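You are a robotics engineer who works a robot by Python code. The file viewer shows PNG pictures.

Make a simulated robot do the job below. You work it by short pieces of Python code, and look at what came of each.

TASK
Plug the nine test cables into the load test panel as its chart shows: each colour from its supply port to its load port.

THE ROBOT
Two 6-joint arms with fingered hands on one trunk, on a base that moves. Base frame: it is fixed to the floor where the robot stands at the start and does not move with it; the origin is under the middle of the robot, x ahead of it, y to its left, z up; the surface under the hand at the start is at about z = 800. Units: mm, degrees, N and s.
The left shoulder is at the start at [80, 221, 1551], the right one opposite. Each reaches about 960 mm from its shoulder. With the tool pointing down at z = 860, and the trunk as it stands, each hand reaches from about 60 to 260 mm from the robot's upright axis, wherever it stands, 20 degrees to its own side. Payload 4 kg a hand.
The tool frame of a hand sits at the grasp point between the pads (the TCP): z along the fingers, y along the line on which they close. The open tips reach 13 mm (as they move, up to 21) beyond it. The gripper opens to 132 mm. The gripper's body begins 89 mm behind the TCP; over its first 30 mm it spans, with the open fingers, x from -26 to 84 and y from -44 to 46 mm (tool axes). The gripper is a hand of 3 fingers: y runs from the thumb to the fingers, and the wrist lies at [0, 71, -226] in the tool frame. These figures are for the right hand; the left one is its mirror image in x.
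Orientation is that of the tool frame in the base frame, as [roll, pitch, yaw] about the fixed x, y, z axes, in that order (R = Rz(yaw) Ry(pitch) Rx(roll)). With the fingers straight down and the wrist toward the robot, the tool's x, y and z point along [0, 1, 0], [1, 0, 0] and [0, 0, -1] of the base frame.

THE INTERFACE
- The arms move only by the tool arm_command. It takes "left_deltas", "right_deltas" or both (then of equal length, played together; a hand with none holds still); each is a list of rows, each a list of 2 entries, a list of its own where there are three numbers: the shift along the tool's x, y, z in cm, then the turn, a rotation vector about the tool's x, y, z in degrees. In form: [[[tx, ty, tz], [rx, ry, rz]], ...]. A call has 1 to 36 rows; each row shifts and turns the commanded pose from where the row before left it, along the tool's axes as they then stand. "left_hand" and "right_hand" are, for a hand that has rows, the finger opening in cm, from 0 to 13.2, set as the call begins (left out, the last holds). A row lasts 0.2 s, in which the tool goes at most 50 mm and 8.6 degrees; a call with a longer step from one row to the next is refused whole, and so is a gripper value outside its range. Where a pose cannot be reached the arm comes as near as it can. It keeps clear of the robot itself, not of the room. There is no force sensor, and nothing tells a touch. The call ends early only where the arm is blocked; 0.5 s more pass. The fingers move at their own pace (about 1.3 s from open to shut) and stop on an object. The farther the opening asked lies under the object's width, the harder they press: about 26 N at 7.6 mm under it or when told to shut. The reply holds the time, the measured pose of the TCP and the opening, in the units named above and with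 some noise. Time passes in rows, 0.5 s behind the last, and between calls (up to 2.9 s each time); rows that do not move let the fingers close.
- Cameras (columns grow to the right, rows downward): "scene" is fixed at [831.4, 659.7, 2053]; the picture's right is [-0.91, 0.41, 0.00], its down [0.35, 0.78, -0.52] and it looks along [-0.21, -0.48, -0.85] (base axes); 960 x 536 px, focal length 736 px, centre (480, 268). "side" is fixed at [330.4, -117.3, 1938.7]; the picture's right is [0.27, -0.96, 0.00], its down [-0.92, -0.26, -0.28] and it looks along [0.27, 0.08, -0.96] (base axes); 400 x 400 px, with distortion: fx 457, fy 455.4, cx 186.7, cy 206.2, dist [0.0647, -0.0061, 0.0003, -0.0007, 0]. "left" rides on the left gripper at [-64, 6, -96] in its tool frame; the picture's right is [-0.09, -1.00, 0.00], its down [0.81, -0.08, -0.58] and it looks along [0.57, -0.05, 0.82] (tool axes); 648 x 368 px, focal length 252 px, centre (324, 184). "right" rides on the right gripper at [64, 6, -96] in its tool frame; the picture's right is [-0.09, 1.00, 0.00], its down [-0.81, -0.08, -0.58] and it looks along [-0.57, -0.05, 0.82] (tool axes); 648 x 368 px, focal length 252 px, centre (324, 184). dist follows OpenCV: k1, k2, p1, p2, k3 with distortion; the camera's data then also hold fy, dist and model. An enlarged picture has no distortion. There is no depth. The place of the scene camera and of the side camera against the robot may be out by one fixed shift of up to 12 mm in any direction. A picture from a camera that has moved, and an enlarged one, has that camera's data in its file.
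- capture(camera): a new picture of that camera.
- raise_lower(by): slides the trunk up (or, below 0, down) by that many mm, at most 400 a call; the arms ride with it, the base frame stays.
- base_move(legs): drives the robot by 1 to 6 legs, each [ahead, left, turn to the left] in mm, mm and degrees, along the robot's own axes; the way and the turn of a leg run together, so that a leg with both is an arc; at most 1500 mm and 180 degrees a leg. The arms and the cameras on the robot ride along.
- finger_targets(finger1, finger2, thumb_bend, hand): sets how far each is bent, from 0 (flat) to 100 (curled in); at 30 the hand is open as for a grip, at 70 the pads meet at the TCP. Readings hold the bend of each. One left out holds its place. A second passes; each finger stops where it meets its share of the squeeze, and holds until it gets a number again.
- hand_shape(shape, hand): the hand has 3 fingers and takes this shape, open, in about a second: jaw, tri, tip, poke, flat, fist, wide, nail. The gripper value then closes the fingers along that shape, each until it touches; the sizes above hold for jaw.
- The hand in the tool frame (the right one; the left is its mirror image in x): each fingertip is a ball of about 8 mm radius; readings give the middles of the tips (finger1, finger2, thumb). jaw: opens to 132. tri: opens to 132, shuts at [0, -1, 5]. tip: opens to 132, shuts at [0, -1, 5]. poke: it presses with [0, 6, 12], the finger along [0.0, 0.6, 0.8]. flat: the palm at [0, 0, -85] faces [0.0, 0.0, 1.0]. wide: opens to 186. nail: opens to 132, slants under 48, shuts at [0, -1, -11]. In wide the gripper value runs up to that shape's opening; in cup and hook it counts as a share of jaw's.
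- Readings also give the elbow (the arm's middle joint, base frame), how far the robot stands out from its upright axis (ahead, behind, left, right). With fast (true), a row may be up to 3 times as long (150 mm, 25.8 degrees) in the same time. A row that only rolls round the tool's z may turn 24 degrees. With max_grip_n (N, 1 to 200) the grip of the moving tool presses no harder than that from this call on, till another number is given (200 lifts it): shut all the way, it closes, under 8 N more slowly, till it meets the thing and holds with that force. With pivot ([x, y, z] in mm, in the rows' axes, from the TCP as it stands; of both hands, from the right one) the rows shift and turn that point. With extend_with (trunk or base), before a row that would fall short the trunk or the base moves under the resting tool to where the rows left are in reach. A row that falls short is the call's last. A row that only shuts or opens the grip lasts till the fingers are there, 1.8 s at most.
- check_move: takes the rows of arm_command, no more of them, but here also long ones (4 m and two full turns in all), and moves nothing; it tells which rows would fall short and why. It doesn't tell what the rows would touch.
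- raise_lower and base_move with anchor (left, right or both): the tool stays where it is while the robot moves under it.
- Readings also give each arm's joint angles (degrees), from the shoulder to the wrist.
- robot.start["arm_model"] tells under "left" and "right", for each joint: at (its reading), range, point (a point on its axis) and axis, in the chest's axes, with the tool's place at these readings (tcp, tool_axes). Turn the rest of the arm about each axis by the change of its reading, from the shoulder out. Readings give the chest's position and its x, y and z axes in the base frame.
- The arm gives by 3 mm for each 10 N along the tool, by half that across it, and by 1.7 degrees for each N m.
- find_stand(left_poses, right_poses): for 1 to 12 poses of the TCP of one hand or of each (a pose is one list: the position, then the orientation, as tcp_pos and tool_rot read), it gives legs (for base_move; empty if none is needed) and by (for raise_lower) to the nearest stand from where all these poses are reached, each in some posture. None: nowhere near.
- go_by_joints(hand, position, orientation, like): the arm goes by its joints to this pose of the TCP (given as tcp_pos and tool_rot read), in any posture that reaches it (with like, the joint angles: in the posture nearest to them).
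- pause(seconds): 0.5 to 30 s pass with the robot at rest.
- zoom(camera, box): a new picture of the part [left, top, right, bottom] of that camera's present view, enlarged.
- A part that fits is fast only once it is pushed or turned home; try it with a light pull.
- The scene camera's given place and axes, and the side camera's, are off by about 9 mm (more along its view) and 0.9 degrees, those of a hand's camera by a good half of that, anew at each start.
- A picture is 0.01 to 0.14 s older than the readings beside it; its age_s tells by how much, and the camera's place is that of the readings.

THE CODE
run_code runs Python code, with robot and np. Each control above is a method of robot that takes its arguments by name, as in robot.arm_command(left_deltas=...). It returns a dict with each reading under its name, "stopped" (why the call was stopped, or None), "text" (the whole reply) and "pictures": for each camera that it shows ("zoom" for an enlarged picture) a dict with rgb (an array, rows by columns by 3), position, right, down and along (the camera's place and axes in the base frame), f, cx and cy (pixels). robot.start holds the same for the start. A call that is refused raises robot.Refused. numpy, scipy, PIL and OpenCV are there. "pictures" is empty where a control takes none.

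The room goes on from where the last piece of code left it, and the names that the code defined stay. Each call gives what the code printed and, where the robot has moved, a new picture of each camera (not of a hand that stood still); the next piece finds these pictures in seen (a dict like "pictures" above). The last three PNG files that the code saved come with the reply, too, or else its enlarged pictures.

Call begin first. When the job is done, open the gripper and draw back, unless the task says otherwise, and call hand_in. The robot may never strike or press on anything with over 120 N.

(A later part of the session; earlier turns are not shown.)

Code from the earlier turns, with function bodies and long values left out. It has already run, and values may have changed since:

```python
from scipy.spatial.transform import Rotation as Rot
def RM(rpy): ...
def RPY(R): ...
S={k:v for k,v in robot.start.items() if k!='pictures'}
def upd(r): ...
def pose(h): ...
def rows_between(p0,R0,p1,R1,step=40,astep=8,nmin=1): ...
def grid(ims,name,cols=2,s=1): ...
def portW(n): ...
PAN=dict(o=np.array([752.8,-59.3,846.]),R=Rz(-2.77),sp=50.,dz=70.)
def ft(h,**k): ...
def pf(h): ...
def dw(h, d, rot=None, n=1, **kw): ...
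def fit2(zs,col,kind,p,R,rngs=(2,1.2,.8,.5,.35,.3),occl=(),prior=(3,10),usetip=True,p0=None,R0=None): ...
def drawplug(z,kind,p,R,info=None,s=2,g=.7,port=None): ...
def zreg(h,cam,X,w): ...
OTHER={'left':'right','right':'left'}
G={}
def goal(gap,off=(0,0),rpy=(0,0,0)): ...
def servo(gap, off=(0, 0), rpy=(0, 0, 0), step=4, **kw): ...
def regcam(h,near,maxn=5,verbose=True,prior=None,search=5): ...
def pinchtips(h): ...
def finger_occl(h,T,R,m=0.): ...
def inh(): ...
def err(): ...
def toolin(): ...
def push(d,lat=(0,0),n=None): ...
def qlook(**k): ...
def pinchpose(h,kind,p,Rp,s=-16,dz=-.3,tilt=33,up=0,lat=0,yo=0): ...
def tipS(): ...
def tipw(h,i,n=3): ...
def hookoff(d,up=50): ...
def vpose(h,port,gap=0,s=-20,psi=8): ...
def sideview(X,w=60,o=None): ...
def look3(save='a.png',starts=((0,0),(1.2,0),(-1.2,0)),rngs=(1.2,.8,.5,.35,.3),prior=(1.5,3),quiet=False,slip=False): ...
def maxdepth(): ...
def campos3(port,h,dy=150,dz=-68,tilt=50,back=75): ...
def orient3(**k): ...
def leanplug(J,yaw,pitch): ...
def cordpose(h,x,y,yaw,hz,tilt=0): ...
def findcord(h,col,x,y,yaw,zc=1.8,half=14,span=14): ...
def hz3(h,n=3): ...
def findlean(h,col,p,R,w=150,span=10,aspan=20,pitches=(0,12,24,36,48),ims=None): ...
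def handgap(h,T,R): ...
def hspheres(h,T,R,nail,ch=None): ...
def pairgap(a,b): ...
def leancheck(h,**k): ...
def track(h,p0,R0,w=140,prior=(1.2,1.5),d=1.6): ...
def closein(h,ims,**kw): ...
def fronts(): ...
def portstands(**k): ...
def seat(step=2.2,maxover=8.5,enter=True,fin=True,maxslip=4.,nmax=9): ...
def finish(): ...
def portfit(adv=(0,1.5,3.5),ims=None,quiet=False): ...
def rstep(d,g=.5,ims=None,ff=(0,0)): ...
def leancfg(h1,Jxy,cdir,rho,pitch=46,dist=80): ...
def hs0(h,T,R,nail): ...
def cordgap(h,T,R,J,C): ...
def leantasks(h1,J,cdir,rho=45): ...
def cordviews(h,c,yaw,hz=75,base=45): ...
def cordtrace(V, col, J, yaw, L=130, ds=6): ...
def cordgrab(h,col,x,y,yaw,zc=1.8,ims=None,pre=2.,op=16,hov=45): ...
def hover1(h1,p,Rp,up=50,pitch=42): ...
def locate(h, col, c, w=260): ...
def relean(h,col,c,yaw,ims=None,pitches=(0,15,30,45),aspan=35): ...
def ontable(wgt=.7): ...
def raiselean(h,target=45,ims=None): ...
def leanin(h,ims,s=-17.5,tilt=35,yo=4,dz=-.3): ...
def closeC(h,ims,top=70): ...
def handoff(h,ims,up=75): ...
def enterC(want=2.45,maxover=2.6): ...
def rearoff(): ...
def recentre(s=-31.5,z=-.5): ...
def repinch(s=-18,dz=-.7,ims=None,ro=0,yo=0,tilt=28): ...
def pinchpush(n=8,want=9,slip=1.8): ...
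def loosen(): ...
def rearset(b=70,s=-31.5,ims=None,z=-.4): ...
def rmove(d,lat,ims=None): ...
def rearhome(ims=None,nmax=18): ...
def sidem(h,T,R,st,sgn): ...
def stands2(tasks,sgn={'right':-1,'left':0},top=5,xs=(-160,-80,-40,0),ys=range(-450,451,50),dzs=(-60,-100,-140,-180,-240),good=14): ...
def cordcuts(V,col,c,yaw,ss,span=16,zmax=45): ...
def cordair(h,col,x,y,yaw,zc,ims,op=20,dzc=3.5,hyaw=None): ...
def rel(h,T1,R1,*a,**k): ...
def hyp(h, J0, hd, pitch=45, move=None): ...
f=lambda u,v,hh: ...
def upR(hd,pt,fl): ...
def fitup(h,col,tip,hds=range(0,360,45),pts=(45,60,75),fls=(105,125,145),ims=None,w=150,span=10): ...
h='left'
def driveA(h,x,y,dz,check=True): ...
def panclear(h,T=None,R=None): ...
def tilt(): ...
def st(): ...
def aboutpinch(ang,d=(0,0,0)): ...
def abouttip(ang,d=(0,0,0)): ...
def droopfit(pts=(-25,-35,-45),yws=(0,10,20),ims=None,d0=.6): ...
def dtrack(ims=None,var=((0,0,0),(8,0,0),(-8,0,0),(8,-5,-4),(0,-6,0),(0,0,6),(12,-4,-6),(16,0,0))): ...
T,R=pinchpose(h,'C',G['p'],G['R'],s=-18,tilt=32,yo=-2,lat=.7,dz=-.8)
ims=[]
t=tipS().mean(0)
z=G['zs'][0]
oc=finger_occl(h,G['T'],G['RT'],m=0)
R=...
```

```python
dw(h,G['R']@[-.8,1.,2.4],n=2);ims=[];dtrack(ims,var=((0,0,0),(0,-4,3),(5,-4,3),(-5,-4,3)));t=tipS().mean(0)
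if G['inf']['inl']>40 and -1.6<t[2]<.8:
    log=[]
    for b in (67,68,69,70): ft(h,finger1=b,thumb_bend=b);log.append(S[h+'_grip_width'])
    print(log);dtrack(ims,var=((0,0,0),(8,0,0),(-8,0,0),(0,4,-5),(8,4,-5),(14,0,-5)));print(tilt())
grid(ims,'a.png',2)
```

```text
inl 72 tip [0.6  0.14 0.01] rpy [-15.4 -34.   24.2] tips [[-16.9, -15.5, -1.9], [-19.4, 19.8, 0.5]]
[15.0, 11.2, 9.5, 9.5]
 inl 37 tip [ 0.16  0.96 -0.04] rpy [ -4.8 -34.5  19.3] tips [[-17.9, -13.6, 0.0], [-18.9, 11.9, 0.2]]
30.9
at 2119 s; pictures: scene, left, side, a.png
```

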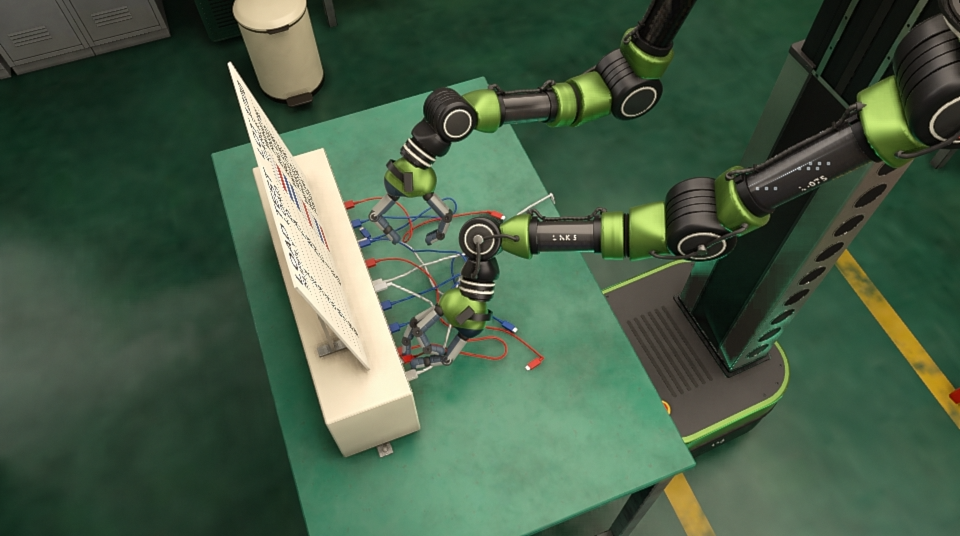

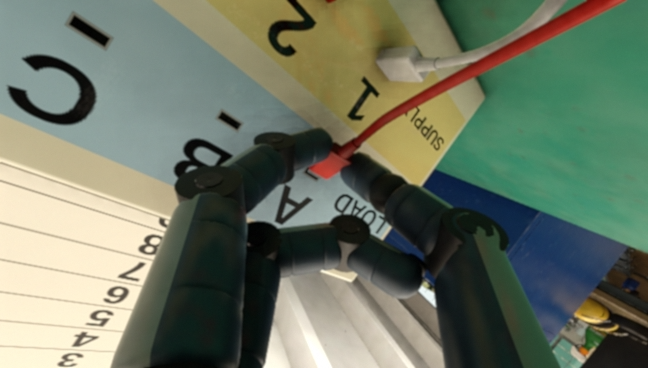

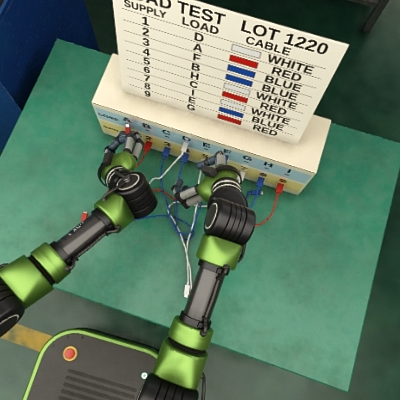

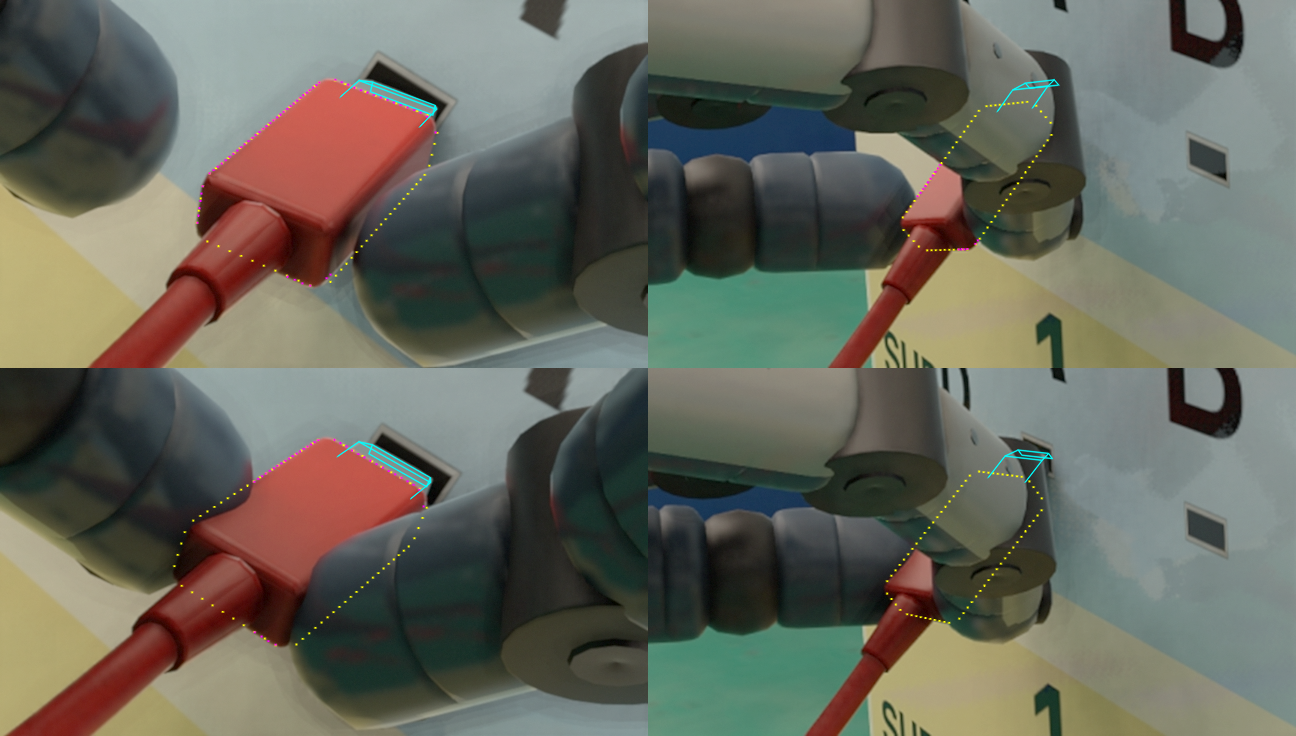

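```python
dw(h,-4*G['R'][:,0],n=2);G['T']=G['T']-4*G['R'][:,0]
T,R=goal(4);T0,R0=G['T'].copy(),G['RT'].copy();tp=G['pt']+G['Rt']@[6.5,0,0];a0=T0+R0@tp;a1=T+R@tp;rv=Rot.from_matrix(R@R0.T).as_rotvec();rows=[];Tp,Rp=T0,R0
for t in np.linspace(0,1,11)[1:]:
    Ri=Rot.from_rotvec(rv*t).as_matrix()@R0;Ti=a0+(a1-a0)*t-Ri@tp;rows+=rows_between(Tp,Rp,Ti,Ri,step=20,astep=8);Tp,Rp=Ti,Ri
r=upd(robot.arm_command(left_deltas=rows));print(r['stopped'],len(rows));G['T'],G['RT']=T,R
qlook(rngs=(2,1.2,.8,.5,.35,.3));st();servo(2,step=2);qlook();st()
```

```text
None 10
 tip [-5.46 -0.79  0.06] rpy [-1.5  0.3 -0.8] tilt 31.3 pinch [-17.5  -0.3  -0.4] 9.4 clear (np.float64(18.3), 0)
 tip [-1.79  0.45  0.65] rpy [-0.7 -2.2 -1.6] tilt 28.8 pinch [-17.7  -1.    0.4] 9.4 clear (np.float64(13.2), 0)
at 2123 s; pictures: scene, left, side, a.png
```

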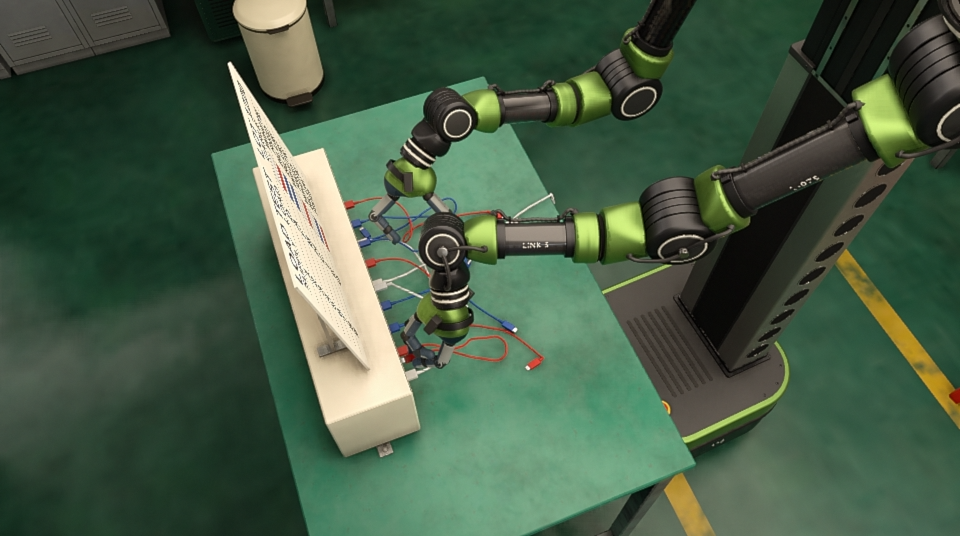

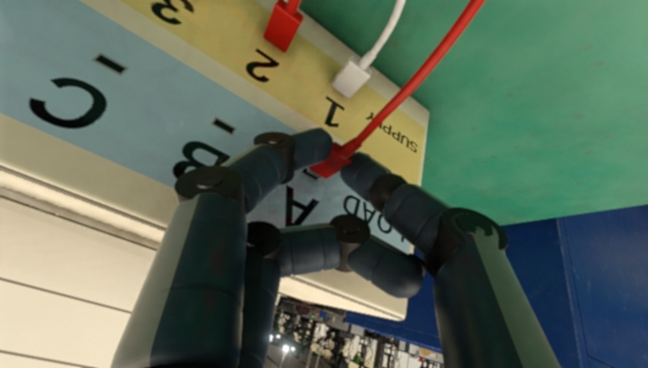

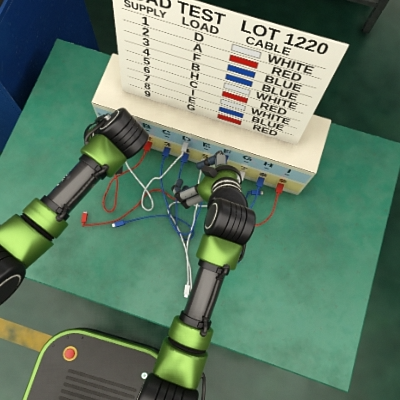

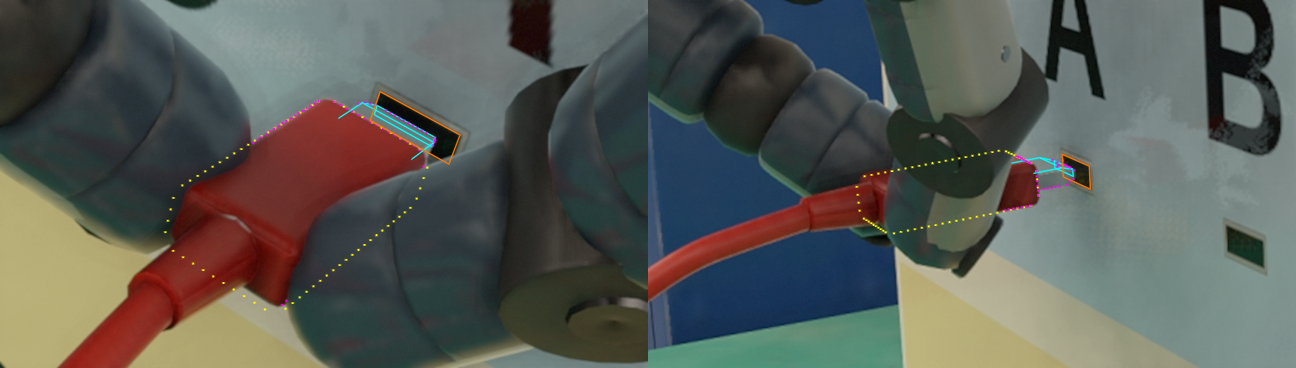

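```python
def enter2(n=6,want=2.5):
    h=G['h'];s0=tipS()[:,0].mean();G['t0']=toolin();G['cum']=0;G['lat']=np.zeros(2);G['over']=0
    for k in range(n):
        e,a=err();lat=np.array([np.clip(-e[1]*.9*(e[0]<1.3)+a[2]*.12,-.8,.8),np.clip(-e[2]*.7*(e[0]<1.3)-a[1]*.15,-.7,.7)]);d=1.2
        c=G['p']+G['R']@[6.5,0,0];Q=Rot.from_rotvec(np.clip(-a[0]*.7,-3,3)*(abs(a[0])>1.2)*PAN['R'][:,0],degrees=True).as_matrix()
        rel(h,c+Q@(G['T']-c)+PAN['R']@[d,*lat],Q@G['RT'],step=.8,astep=1.5);G['cum']+=d;G['lat']=G['lat']+lat
        m=qlook(rngs=(1.6,1.2,.8,.5,.35,.3),slip=True);e,a=err();G['over']=G['cum']-(toolin()-G['t0'])[0];t=tipS().mean(0)
        print(' cum %.1f over %.1f'%(G['cum'],G['over']),'tip',e,'rpy',np.round(a,1),'inl',m,'pinch',np.round(t,1),S[h+'_grip_width'],'tilt',tilt())
        if e[0]>want or t[0]-s0>2.2 or np.abs(a).max()>7 or G['over']>4.5 or S[h+'_grip_width']<7.6 or panclear(h)[0]<1.5: break
    return e[0]>2.1 and np.abs(a).max()<7
servo(-.6,off=(-.1,-.15),step=1.5);qlook(slip=True);st();e,a=err()
if e[0]>-.8 and np.abs(e[1:]).max()<.9: print(enter2())
```

```text
tip [-0.38  0.21 -0.06] rpy [0.2 1.2 1.5] tilt 30.2 pinch [-17.5  -0.1  -0.8] 9.4 clear (np.float64(11.6), 5)
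 cum 1.2 over 0.1 tip [ 0.35  0.2  -0.03] rpy [0.7 0.7 2.5] inl 52 pinch [-17.    0.2  -0.1] 8.8 tilt 29.7
 cum 2.4 over 1.0 tip [ 0.55  0.19 -0.05] rpy [0.5 0.3 2.2] inl 52 pinch [-16.9   0.1  -0.1] 8.8 tilt 29.3
 cum 3.6 over 1.1 tip [ 1.41  0.25 -0.2 ] rpy [ 7.6 -0.   3.7] inl 40 pinch [-16.6  -0.6  -0.3] 10.0 tilt 29.2
False
at 2126 s; pictures: scene, left, side, a.png
```

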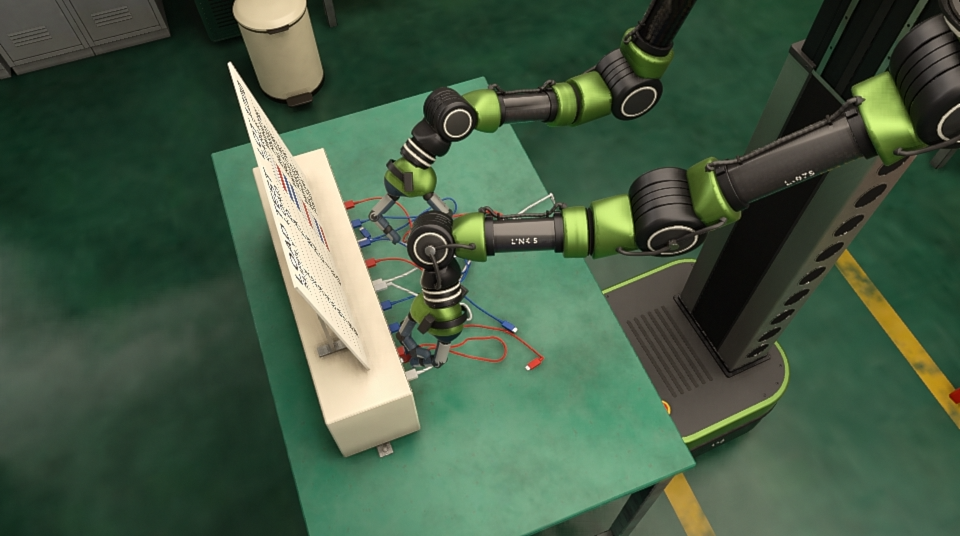

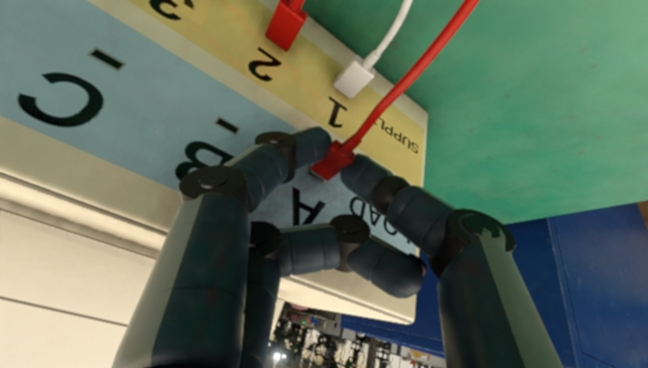

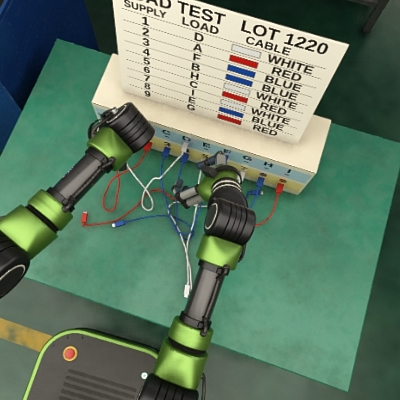

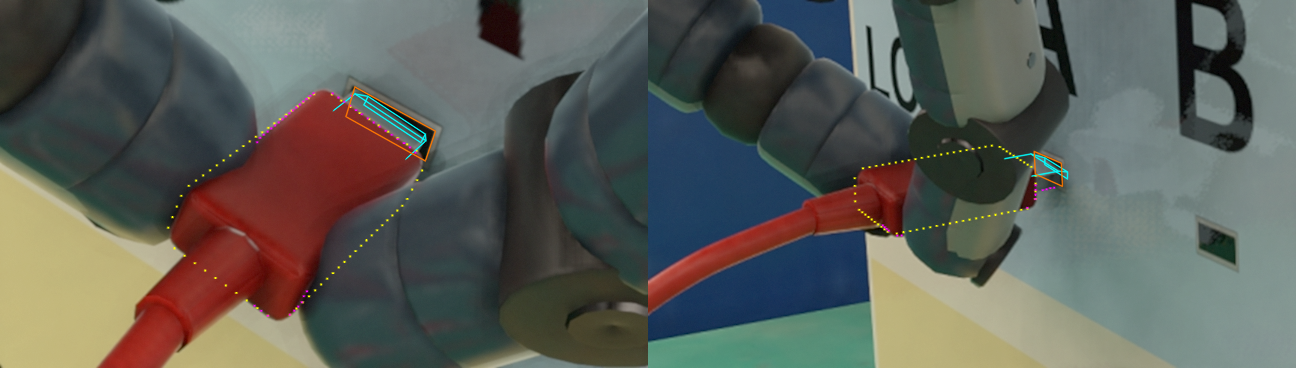

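```python
ims=[];portfit(adv=(0,-.7),ims=ims);st();pf(h);grid(ims,'b.png',2)
e,a=err();c=G['p']+G['R']@[6.5,0,0];Q=Rot.from_rotvec(np.clip(-a[0]*.6,-4,4)*PAN['R'][:,0],degrees=True).as_matrix()
rel(h,c+Q@(G['T']-c)+PAN['R']@[.5,np.clip(a[2]*.25,-1,1),0],Q@G['RT'],step=.8,astep=1.5);qlook(rngs=(1.6,1.2,.8,.5,.35,.3),slip=True);st()
```

```text
inl 36 tip [ 1.26 -0.19 -0.12] rpy [6.9 0.2 3.6] tips [[-15.9, -12.8, -0.6], [-16.7, 11.8, -0.6]]
 tip [ 1.26 -0.19 -0.12] rpy [6.9 0.2 3.6] tilt 29.3 pinch [-16.3  -0.5  -0.6] 10.0 clear (np.float64(8.8), 5)
[68.0, 100.0, 68.0] [[-11.9, 10.8, 6.7], [11.7, -22.0, -44.7], [-0.3, -10.8, 3.9]] 10.0 fingers
 tip [ 1.14  0.43 -0.02] rpy [-5.6  0.8  1.5] tilt 29.9 pinch [-15.4   1.2  -0.7] 9.1 clear (np.float64(8.4), 5)
at 2127 s; pictures: scene, left, side, b.png, a.png
```

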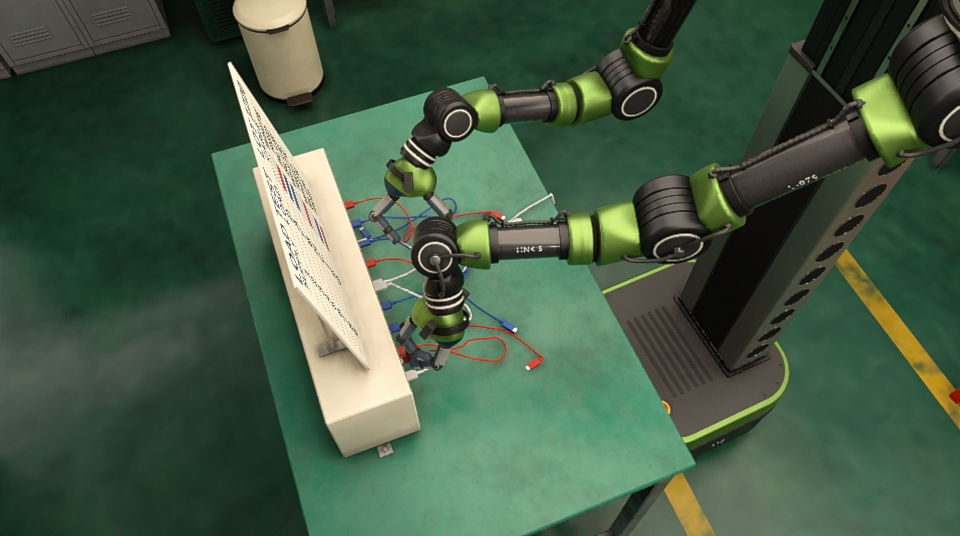

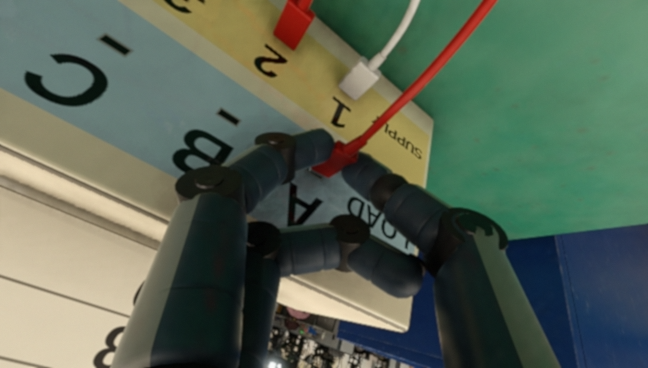

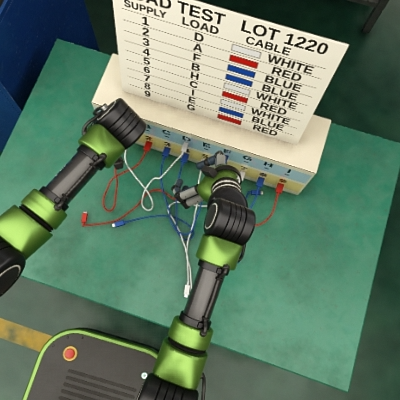

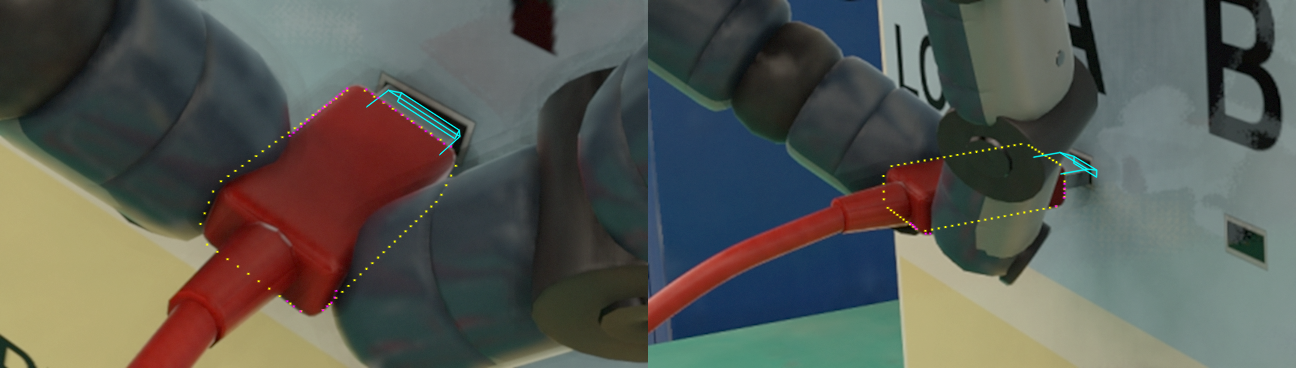

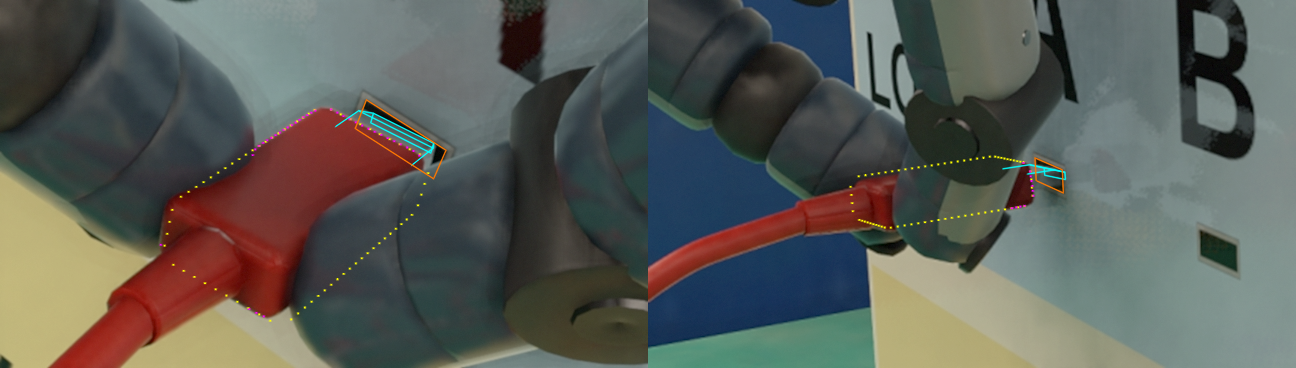

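```python
def nudge(d=0,lat=(0,0),roll=0,pitch=0,yaw=0):
    h=G['h'];c=G['p']+G['R']@[6.5,0,0];Q=Rot.from_rotvec(PAN['R']@[roll,pitch,yaw],degrees=True).as_matrix()
    rel(h,c+Q@(G['T']-c)+PAN['R']@[d,*lat],Q@G['RT'],step=.6,astep=1.2);m=qlook(rngs=(1.6,1.2,.8,.5,.35,.3),slip=True);print(m,end='');st();return err()
e,a=nudge(-.3,(-.4,0),2.);pf(h)
```

```text
37 tip [ 1.49  0.09 -0.2 ] rpy [ 4.9 -0.5  2.9] tilt 28.5 pinch [-15.7  -0.4  -0.1] 9.0 clear (np.float64(8.8), 5)
[67.0, 100.0, 70.0] [[-12.1, 10.8, 7.2], [11.7, -22.0, -44.7], [-0.4, -9.8, 3.6]] 9.0 fingers
at 2128 s; pictures: scene, side, a.png
```

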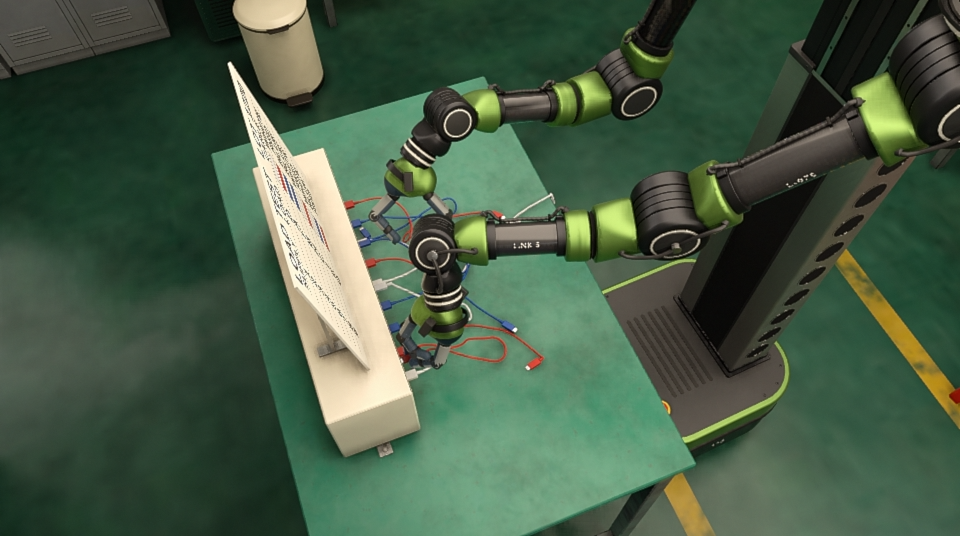

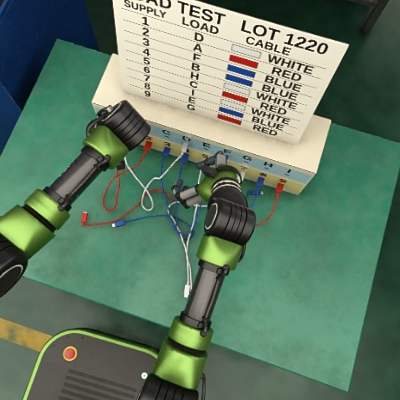

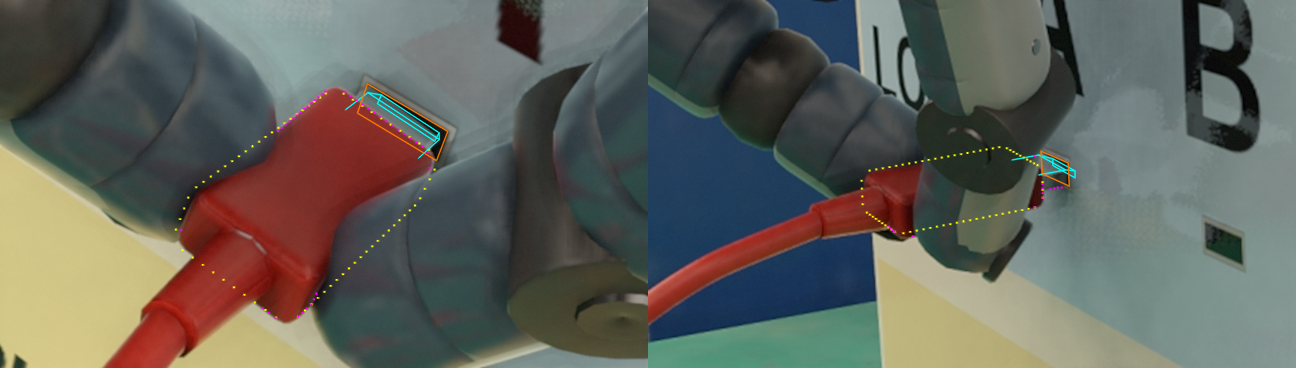

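```python
for k in range(4):
    e,a=nudge(.6,(np.clip(a[2]*.1-e[1]*.5,-.4,.4),np.clip(-a[1]*.12,-.4,.4)),np.clip(-a[0]*.2,-1,1))
    if e[0]>2.5 or tipS().mean(0)[0]>-13.5 or S[h+'_grip_width']<7.6 or abs(tipS().mean(0)[2])>1.3: break
pf(h)
```

```text
46 tip [ 1.7   0.28 -0.23] rpy [5.  1.1 3.7] tilt 30.0 pinch [-14.9  -0.6  -0.7] 9.0 clear (np.float64(8.1), 5)
37 tip [ 1.68  0.23 -0.2 ] rpy [4.7 1.  3.8] tilt 29.9 pinch [-14.7  -0.6  -0.8] 9.0 clear (np.float64(8.0), 5)
37 tip [ 1.76  0.16 -0.23] rpy [3.4 0.4 3.6] tilt 29.2 pinch [-14.5  -0.6  -0.9] 9.0 clear (np.float64(7.5), 5)
37 tip [ 1.93  0.25 -0.3 ] rpy [ 2.7 -0.4  2.5] tilt 28.5 pinch [-14.4  -0.6  -0.8] 8.9 clear (np.float64(7.0), 5)
[67.0, 100.0, 70.0] [[-12.1, 10.8, 7.2], [11.7, -22.0, -44.7], [0.1, -9.5, 6.0]] 8.9 fingers
at 2131 s; pictures: scene, left, side, a.png
```

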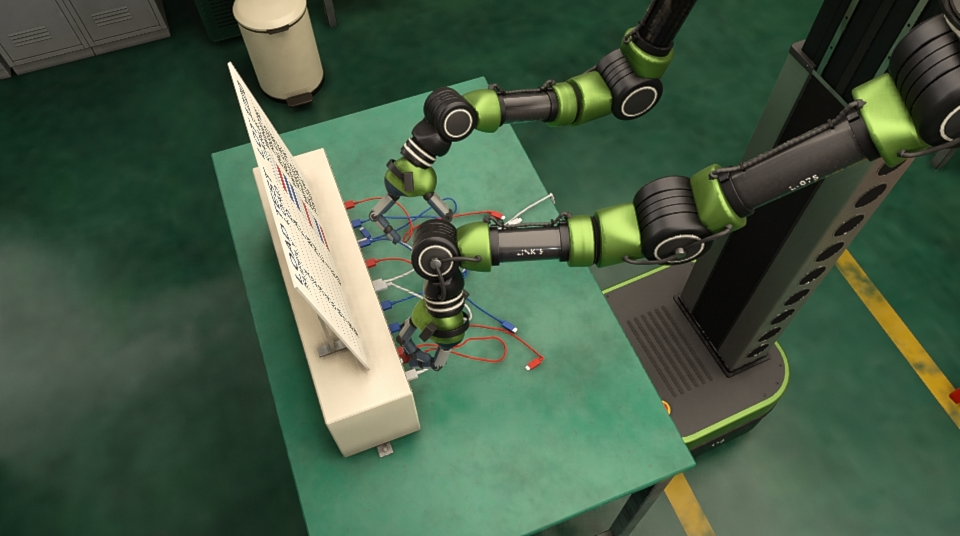

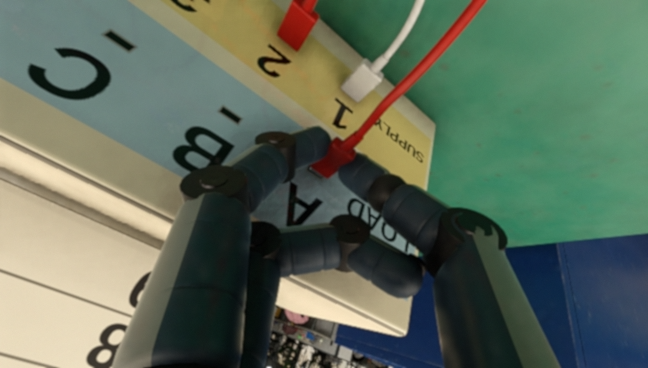

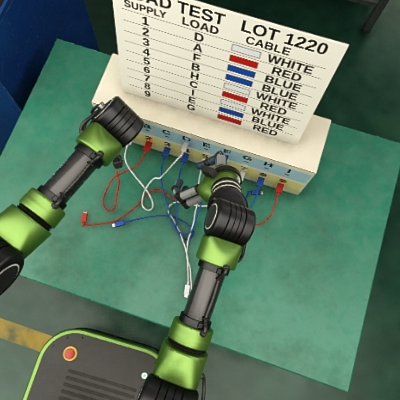

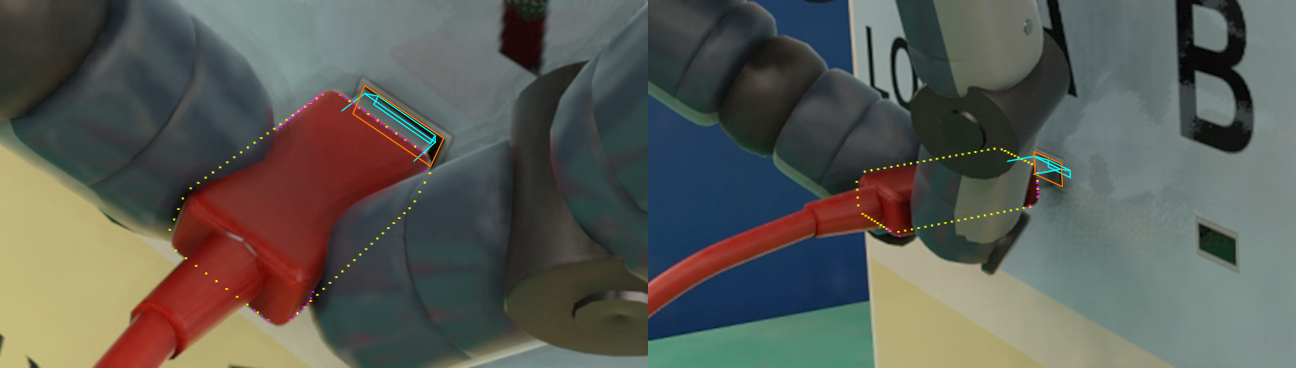

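```python
for k in range(4):
    e,a=nudge(.5,(np.clip(a[2]*.13-e[1]*.3,-.4,.4),np.clip(-a[1]*.12,-.4,.4)),np.clip(-a[0]*.3,-1,1))
    if e[0]>2.6 or tipS().mean(0)[0]>-12.8 or S[h+'_grip_width']<7.6 or abs(tipS().mean(0)[2])>1.4: break
pf(h)
```

```text
35 tip [ 1.95  0.14 -0.25] rpy [ 2.  -0.5  2.4] tilt 28.3 pinch [-14.3  -0.6  -0.8] 8.9 clear (np.float64(6.8), 5)
37 tip [ 2.07  0.13 -0.24] rpy [ 1.  -0.3  1.8] tilt 28.4 pinch [-14.2  -0.5  -0.8] 8.9 clear (np.float64(6.7), 5)
36 tip [ 2.14  0.14 -0.28] rpy [ 0.8 -1.2  1.8] tilt 27.5 pinch [-14.   -0.6  -0.8] 8.9 clear (np.float64(6.3), 5)
39 tip [ 2.4   0.12 -0.24] rpy [0.1 0.  1.8] tilt 28.6 pinch [-14.   -0.7  -0.7] 8.9 clear (np.float64(5.9), 5)
[67.0, 100.0, 70.0] [[-12.1, 10.8, 7.2], [11.7, -22.0, -44.7], [0.1, -9.5, 6.0]] 8.9 fingers
at 2133 s; pictures: scene, side, a.png
```

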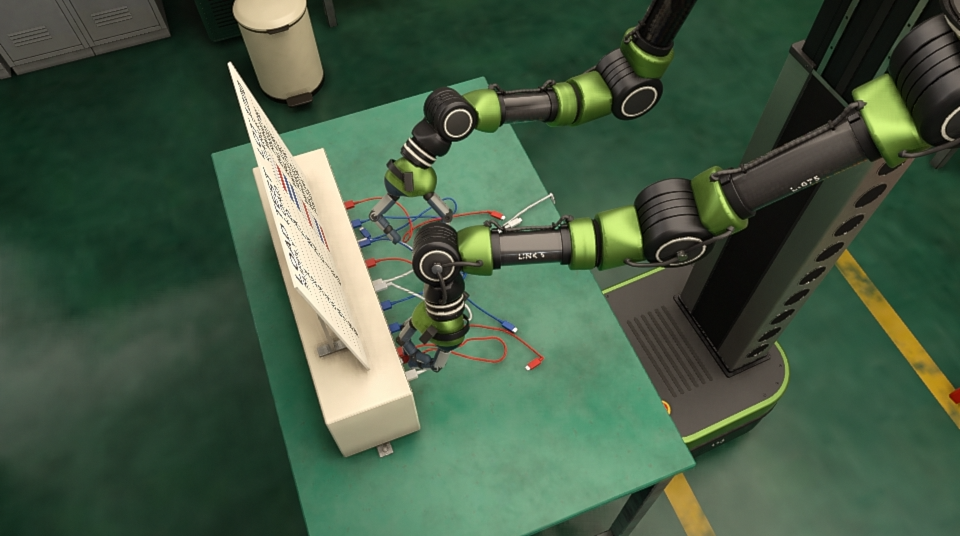

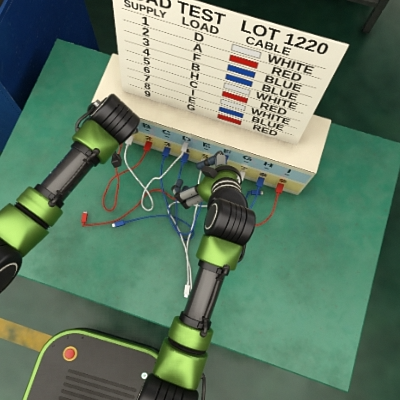

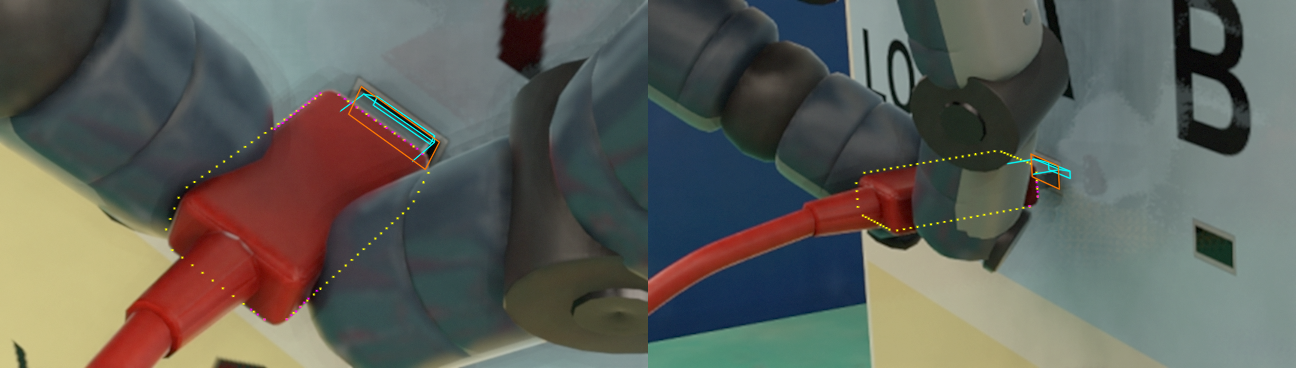

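```python
for k in range(6):
    e,a=nudge(.5,(np.clip(a[2]*.13-e[1]*.3,-.4,.4),np.clip(-a[1]*.12,-.4,.4)),np.clip(-a[0]*.3,-1,1))
    if e[0]>3.1 or tipS().mean(0)[0]>-12.8 or S[h+'_grip_width']<7.6 or abs(tipS().mean(0)[2])>1.4: break
pf(h)
```

```text
37 tip [ 2.46  0.11 -0.31] rpy [-0.1  0.1  1.7] tilt 28.6 pinch [-14.   -0.7  -0.7] 8.9 clear (np.float64(6.5), 5)
12 tip [2.48 0.54 0.01] rpy [1.2 0.5 0.1] tilt 29.4 pinch [-10.5   0.6  -0. ] 8.1 clear (np.float64(1.4), 5)
[69.0, 100.0, 69.0] [[-12.3, 8.7, 4.6], [11.7, -22.0, -44.7], [-0.9, -9.9, 3.8]] 8.1 fingers
at 2134 s; pictures: scene, left, side, a.png
```

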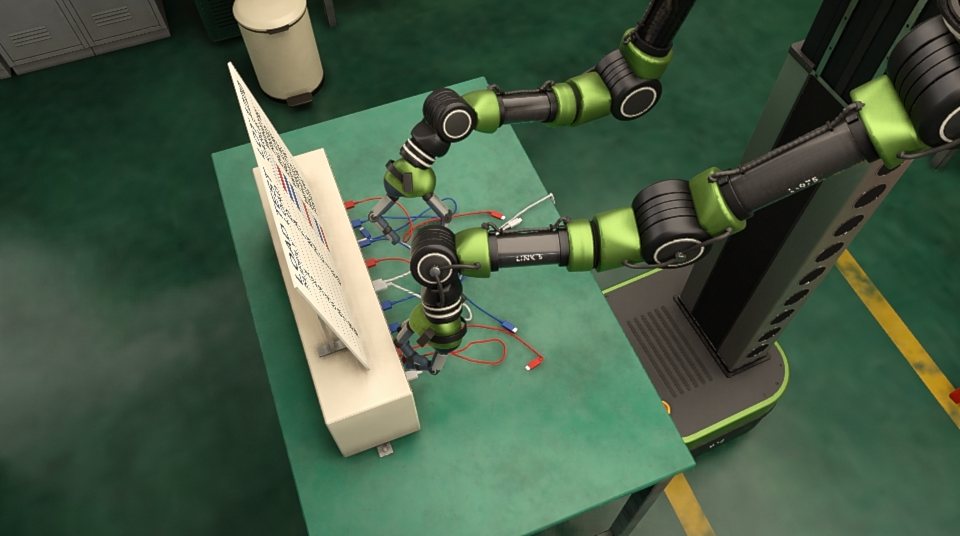

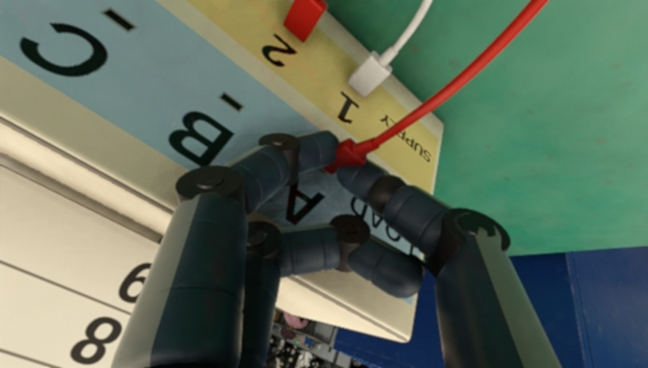

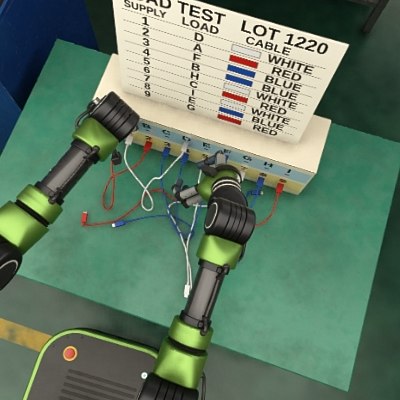

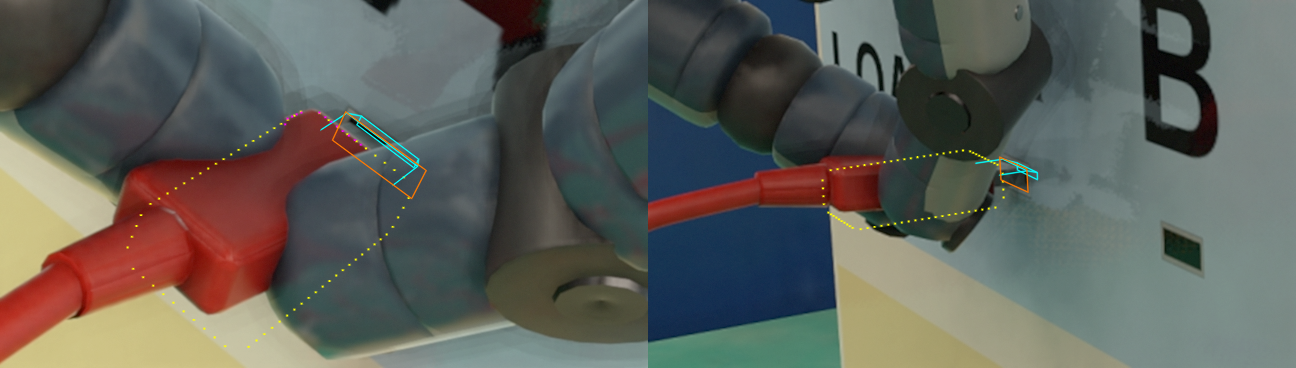

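```python
ims=[];droopfit(pts=(5,9,13),yws=(-5,0,5),ims=ims,d0=2.2);st();grid(ims,'a.png',2)
```

```text
inl 23 tip [ 2.26  0.41 -0.6 ] rpy [-2.5  5.1 -7.5] tips [[-8.9, -11.6, -0.5], [-11.8, 10.1, -0.9]]
 tip [ 2.26  0.41 -0.6 ] rpy [-2.5  5.1 -7.5] tilt 34.4 pinch [-10.4  -0.7  -0.7] 8.1 clear (np.float64(1.4), 5)
at 2134 s; pictures: a.png
```

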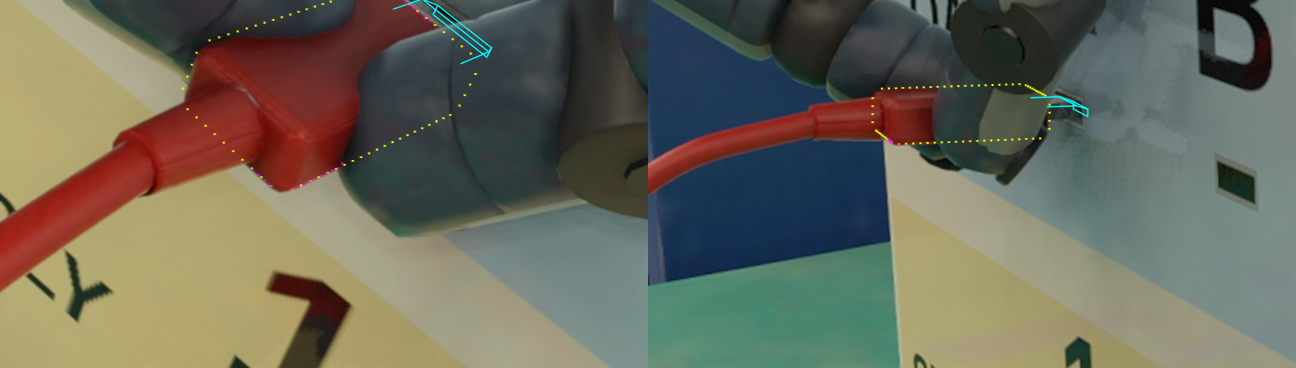

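```python
push(0,(-1.9,-1.2),n=3);ims=[];droopfit(pts=(-2,2,5),yws=(-5,-2,1),ims=ims,d0=2.3);st();pf(h);grid(ims,'a.png',2)
```

```text
inl 35 tip [ 2.18  0.05 -0.8 ] rpy [ 7.3 -0.9  0.2] tips [[-10.2, -10.6, 0.9], [-10.6, 9.7, 0.1]]
 tip [ 2.18  0.05 -0.8 ] rpy [ 7.3 -0.9  0.2] tilt 28.6 pinch [-10.4  -0.5   0.5] 5.6 clear (np.float64(2.2), 5)
[69.0, 100.0, 69.0] [[-12.0, 8.3, 6.7], [11.7, -22.0, -44.7], [-0.6, -8.2, 3.3]] 5.6 fingers
at 2136 s; pictures: scene, side, a.png
```

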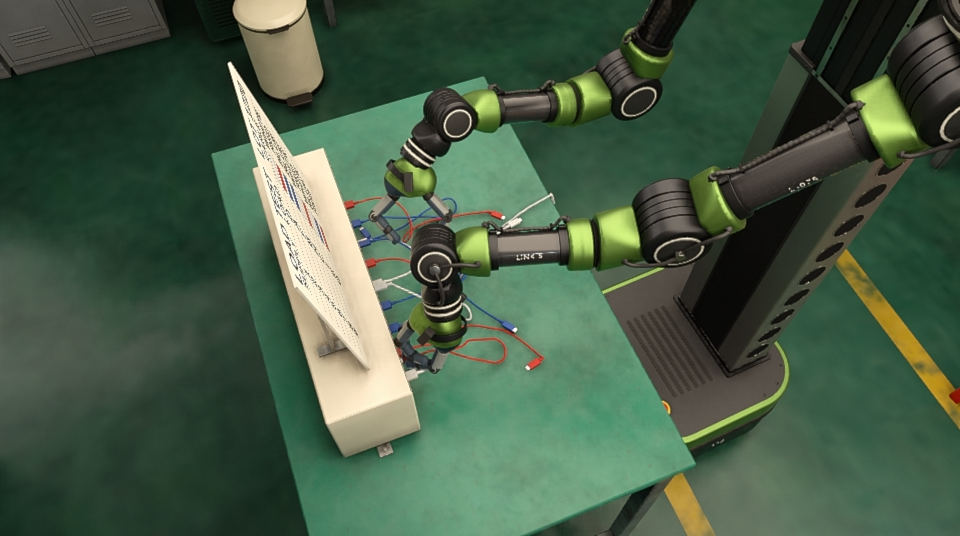

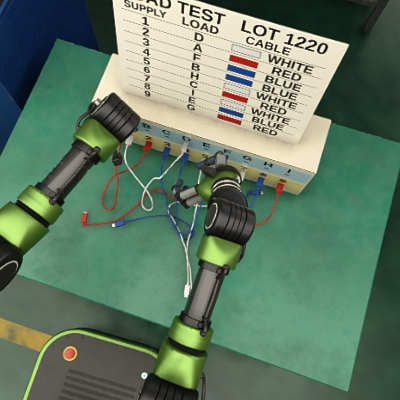

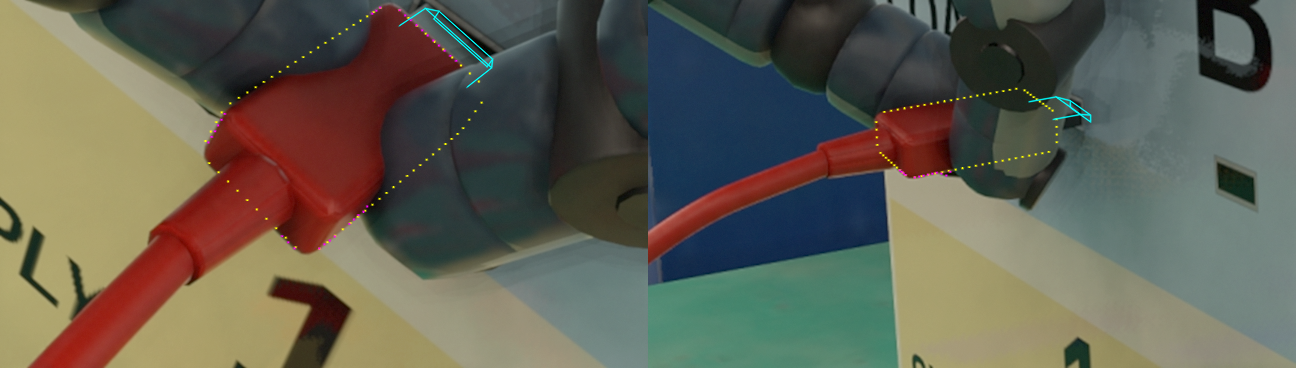

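```python
ft(h,finger1=65,thumb_bend=66);ims=[];droopfit(pts=(-3,-10,-18,-28),yws=(0,6,14),ims=ims,d0=1.6);st();pf(h);grid(ims,'a.png',2)
```

```text
inl 82 tip [ 1.45  0.02 -0.33] rpy [  2.  -16.7   6.9] tips [[-7.0, -15.8, 6.6], [-10.8, 19.3, 1.8]]
 tip [ 1.45  0.02 -0.33] rpy [  2.  -16.7   6.9] tilt 11.8 pinch [-8.9  1.7  4.2] 19.9 clear (np.float64(2.4), 5)
[65.0, 100.0, 65.0] [[-12.0, 16.9, 6.2], [11.7, -22.0, -44.7], [0.2, -16.6, 4.1]] 19.9 fingers
at 2137 s; pictures: scene, left, side, a.png
```

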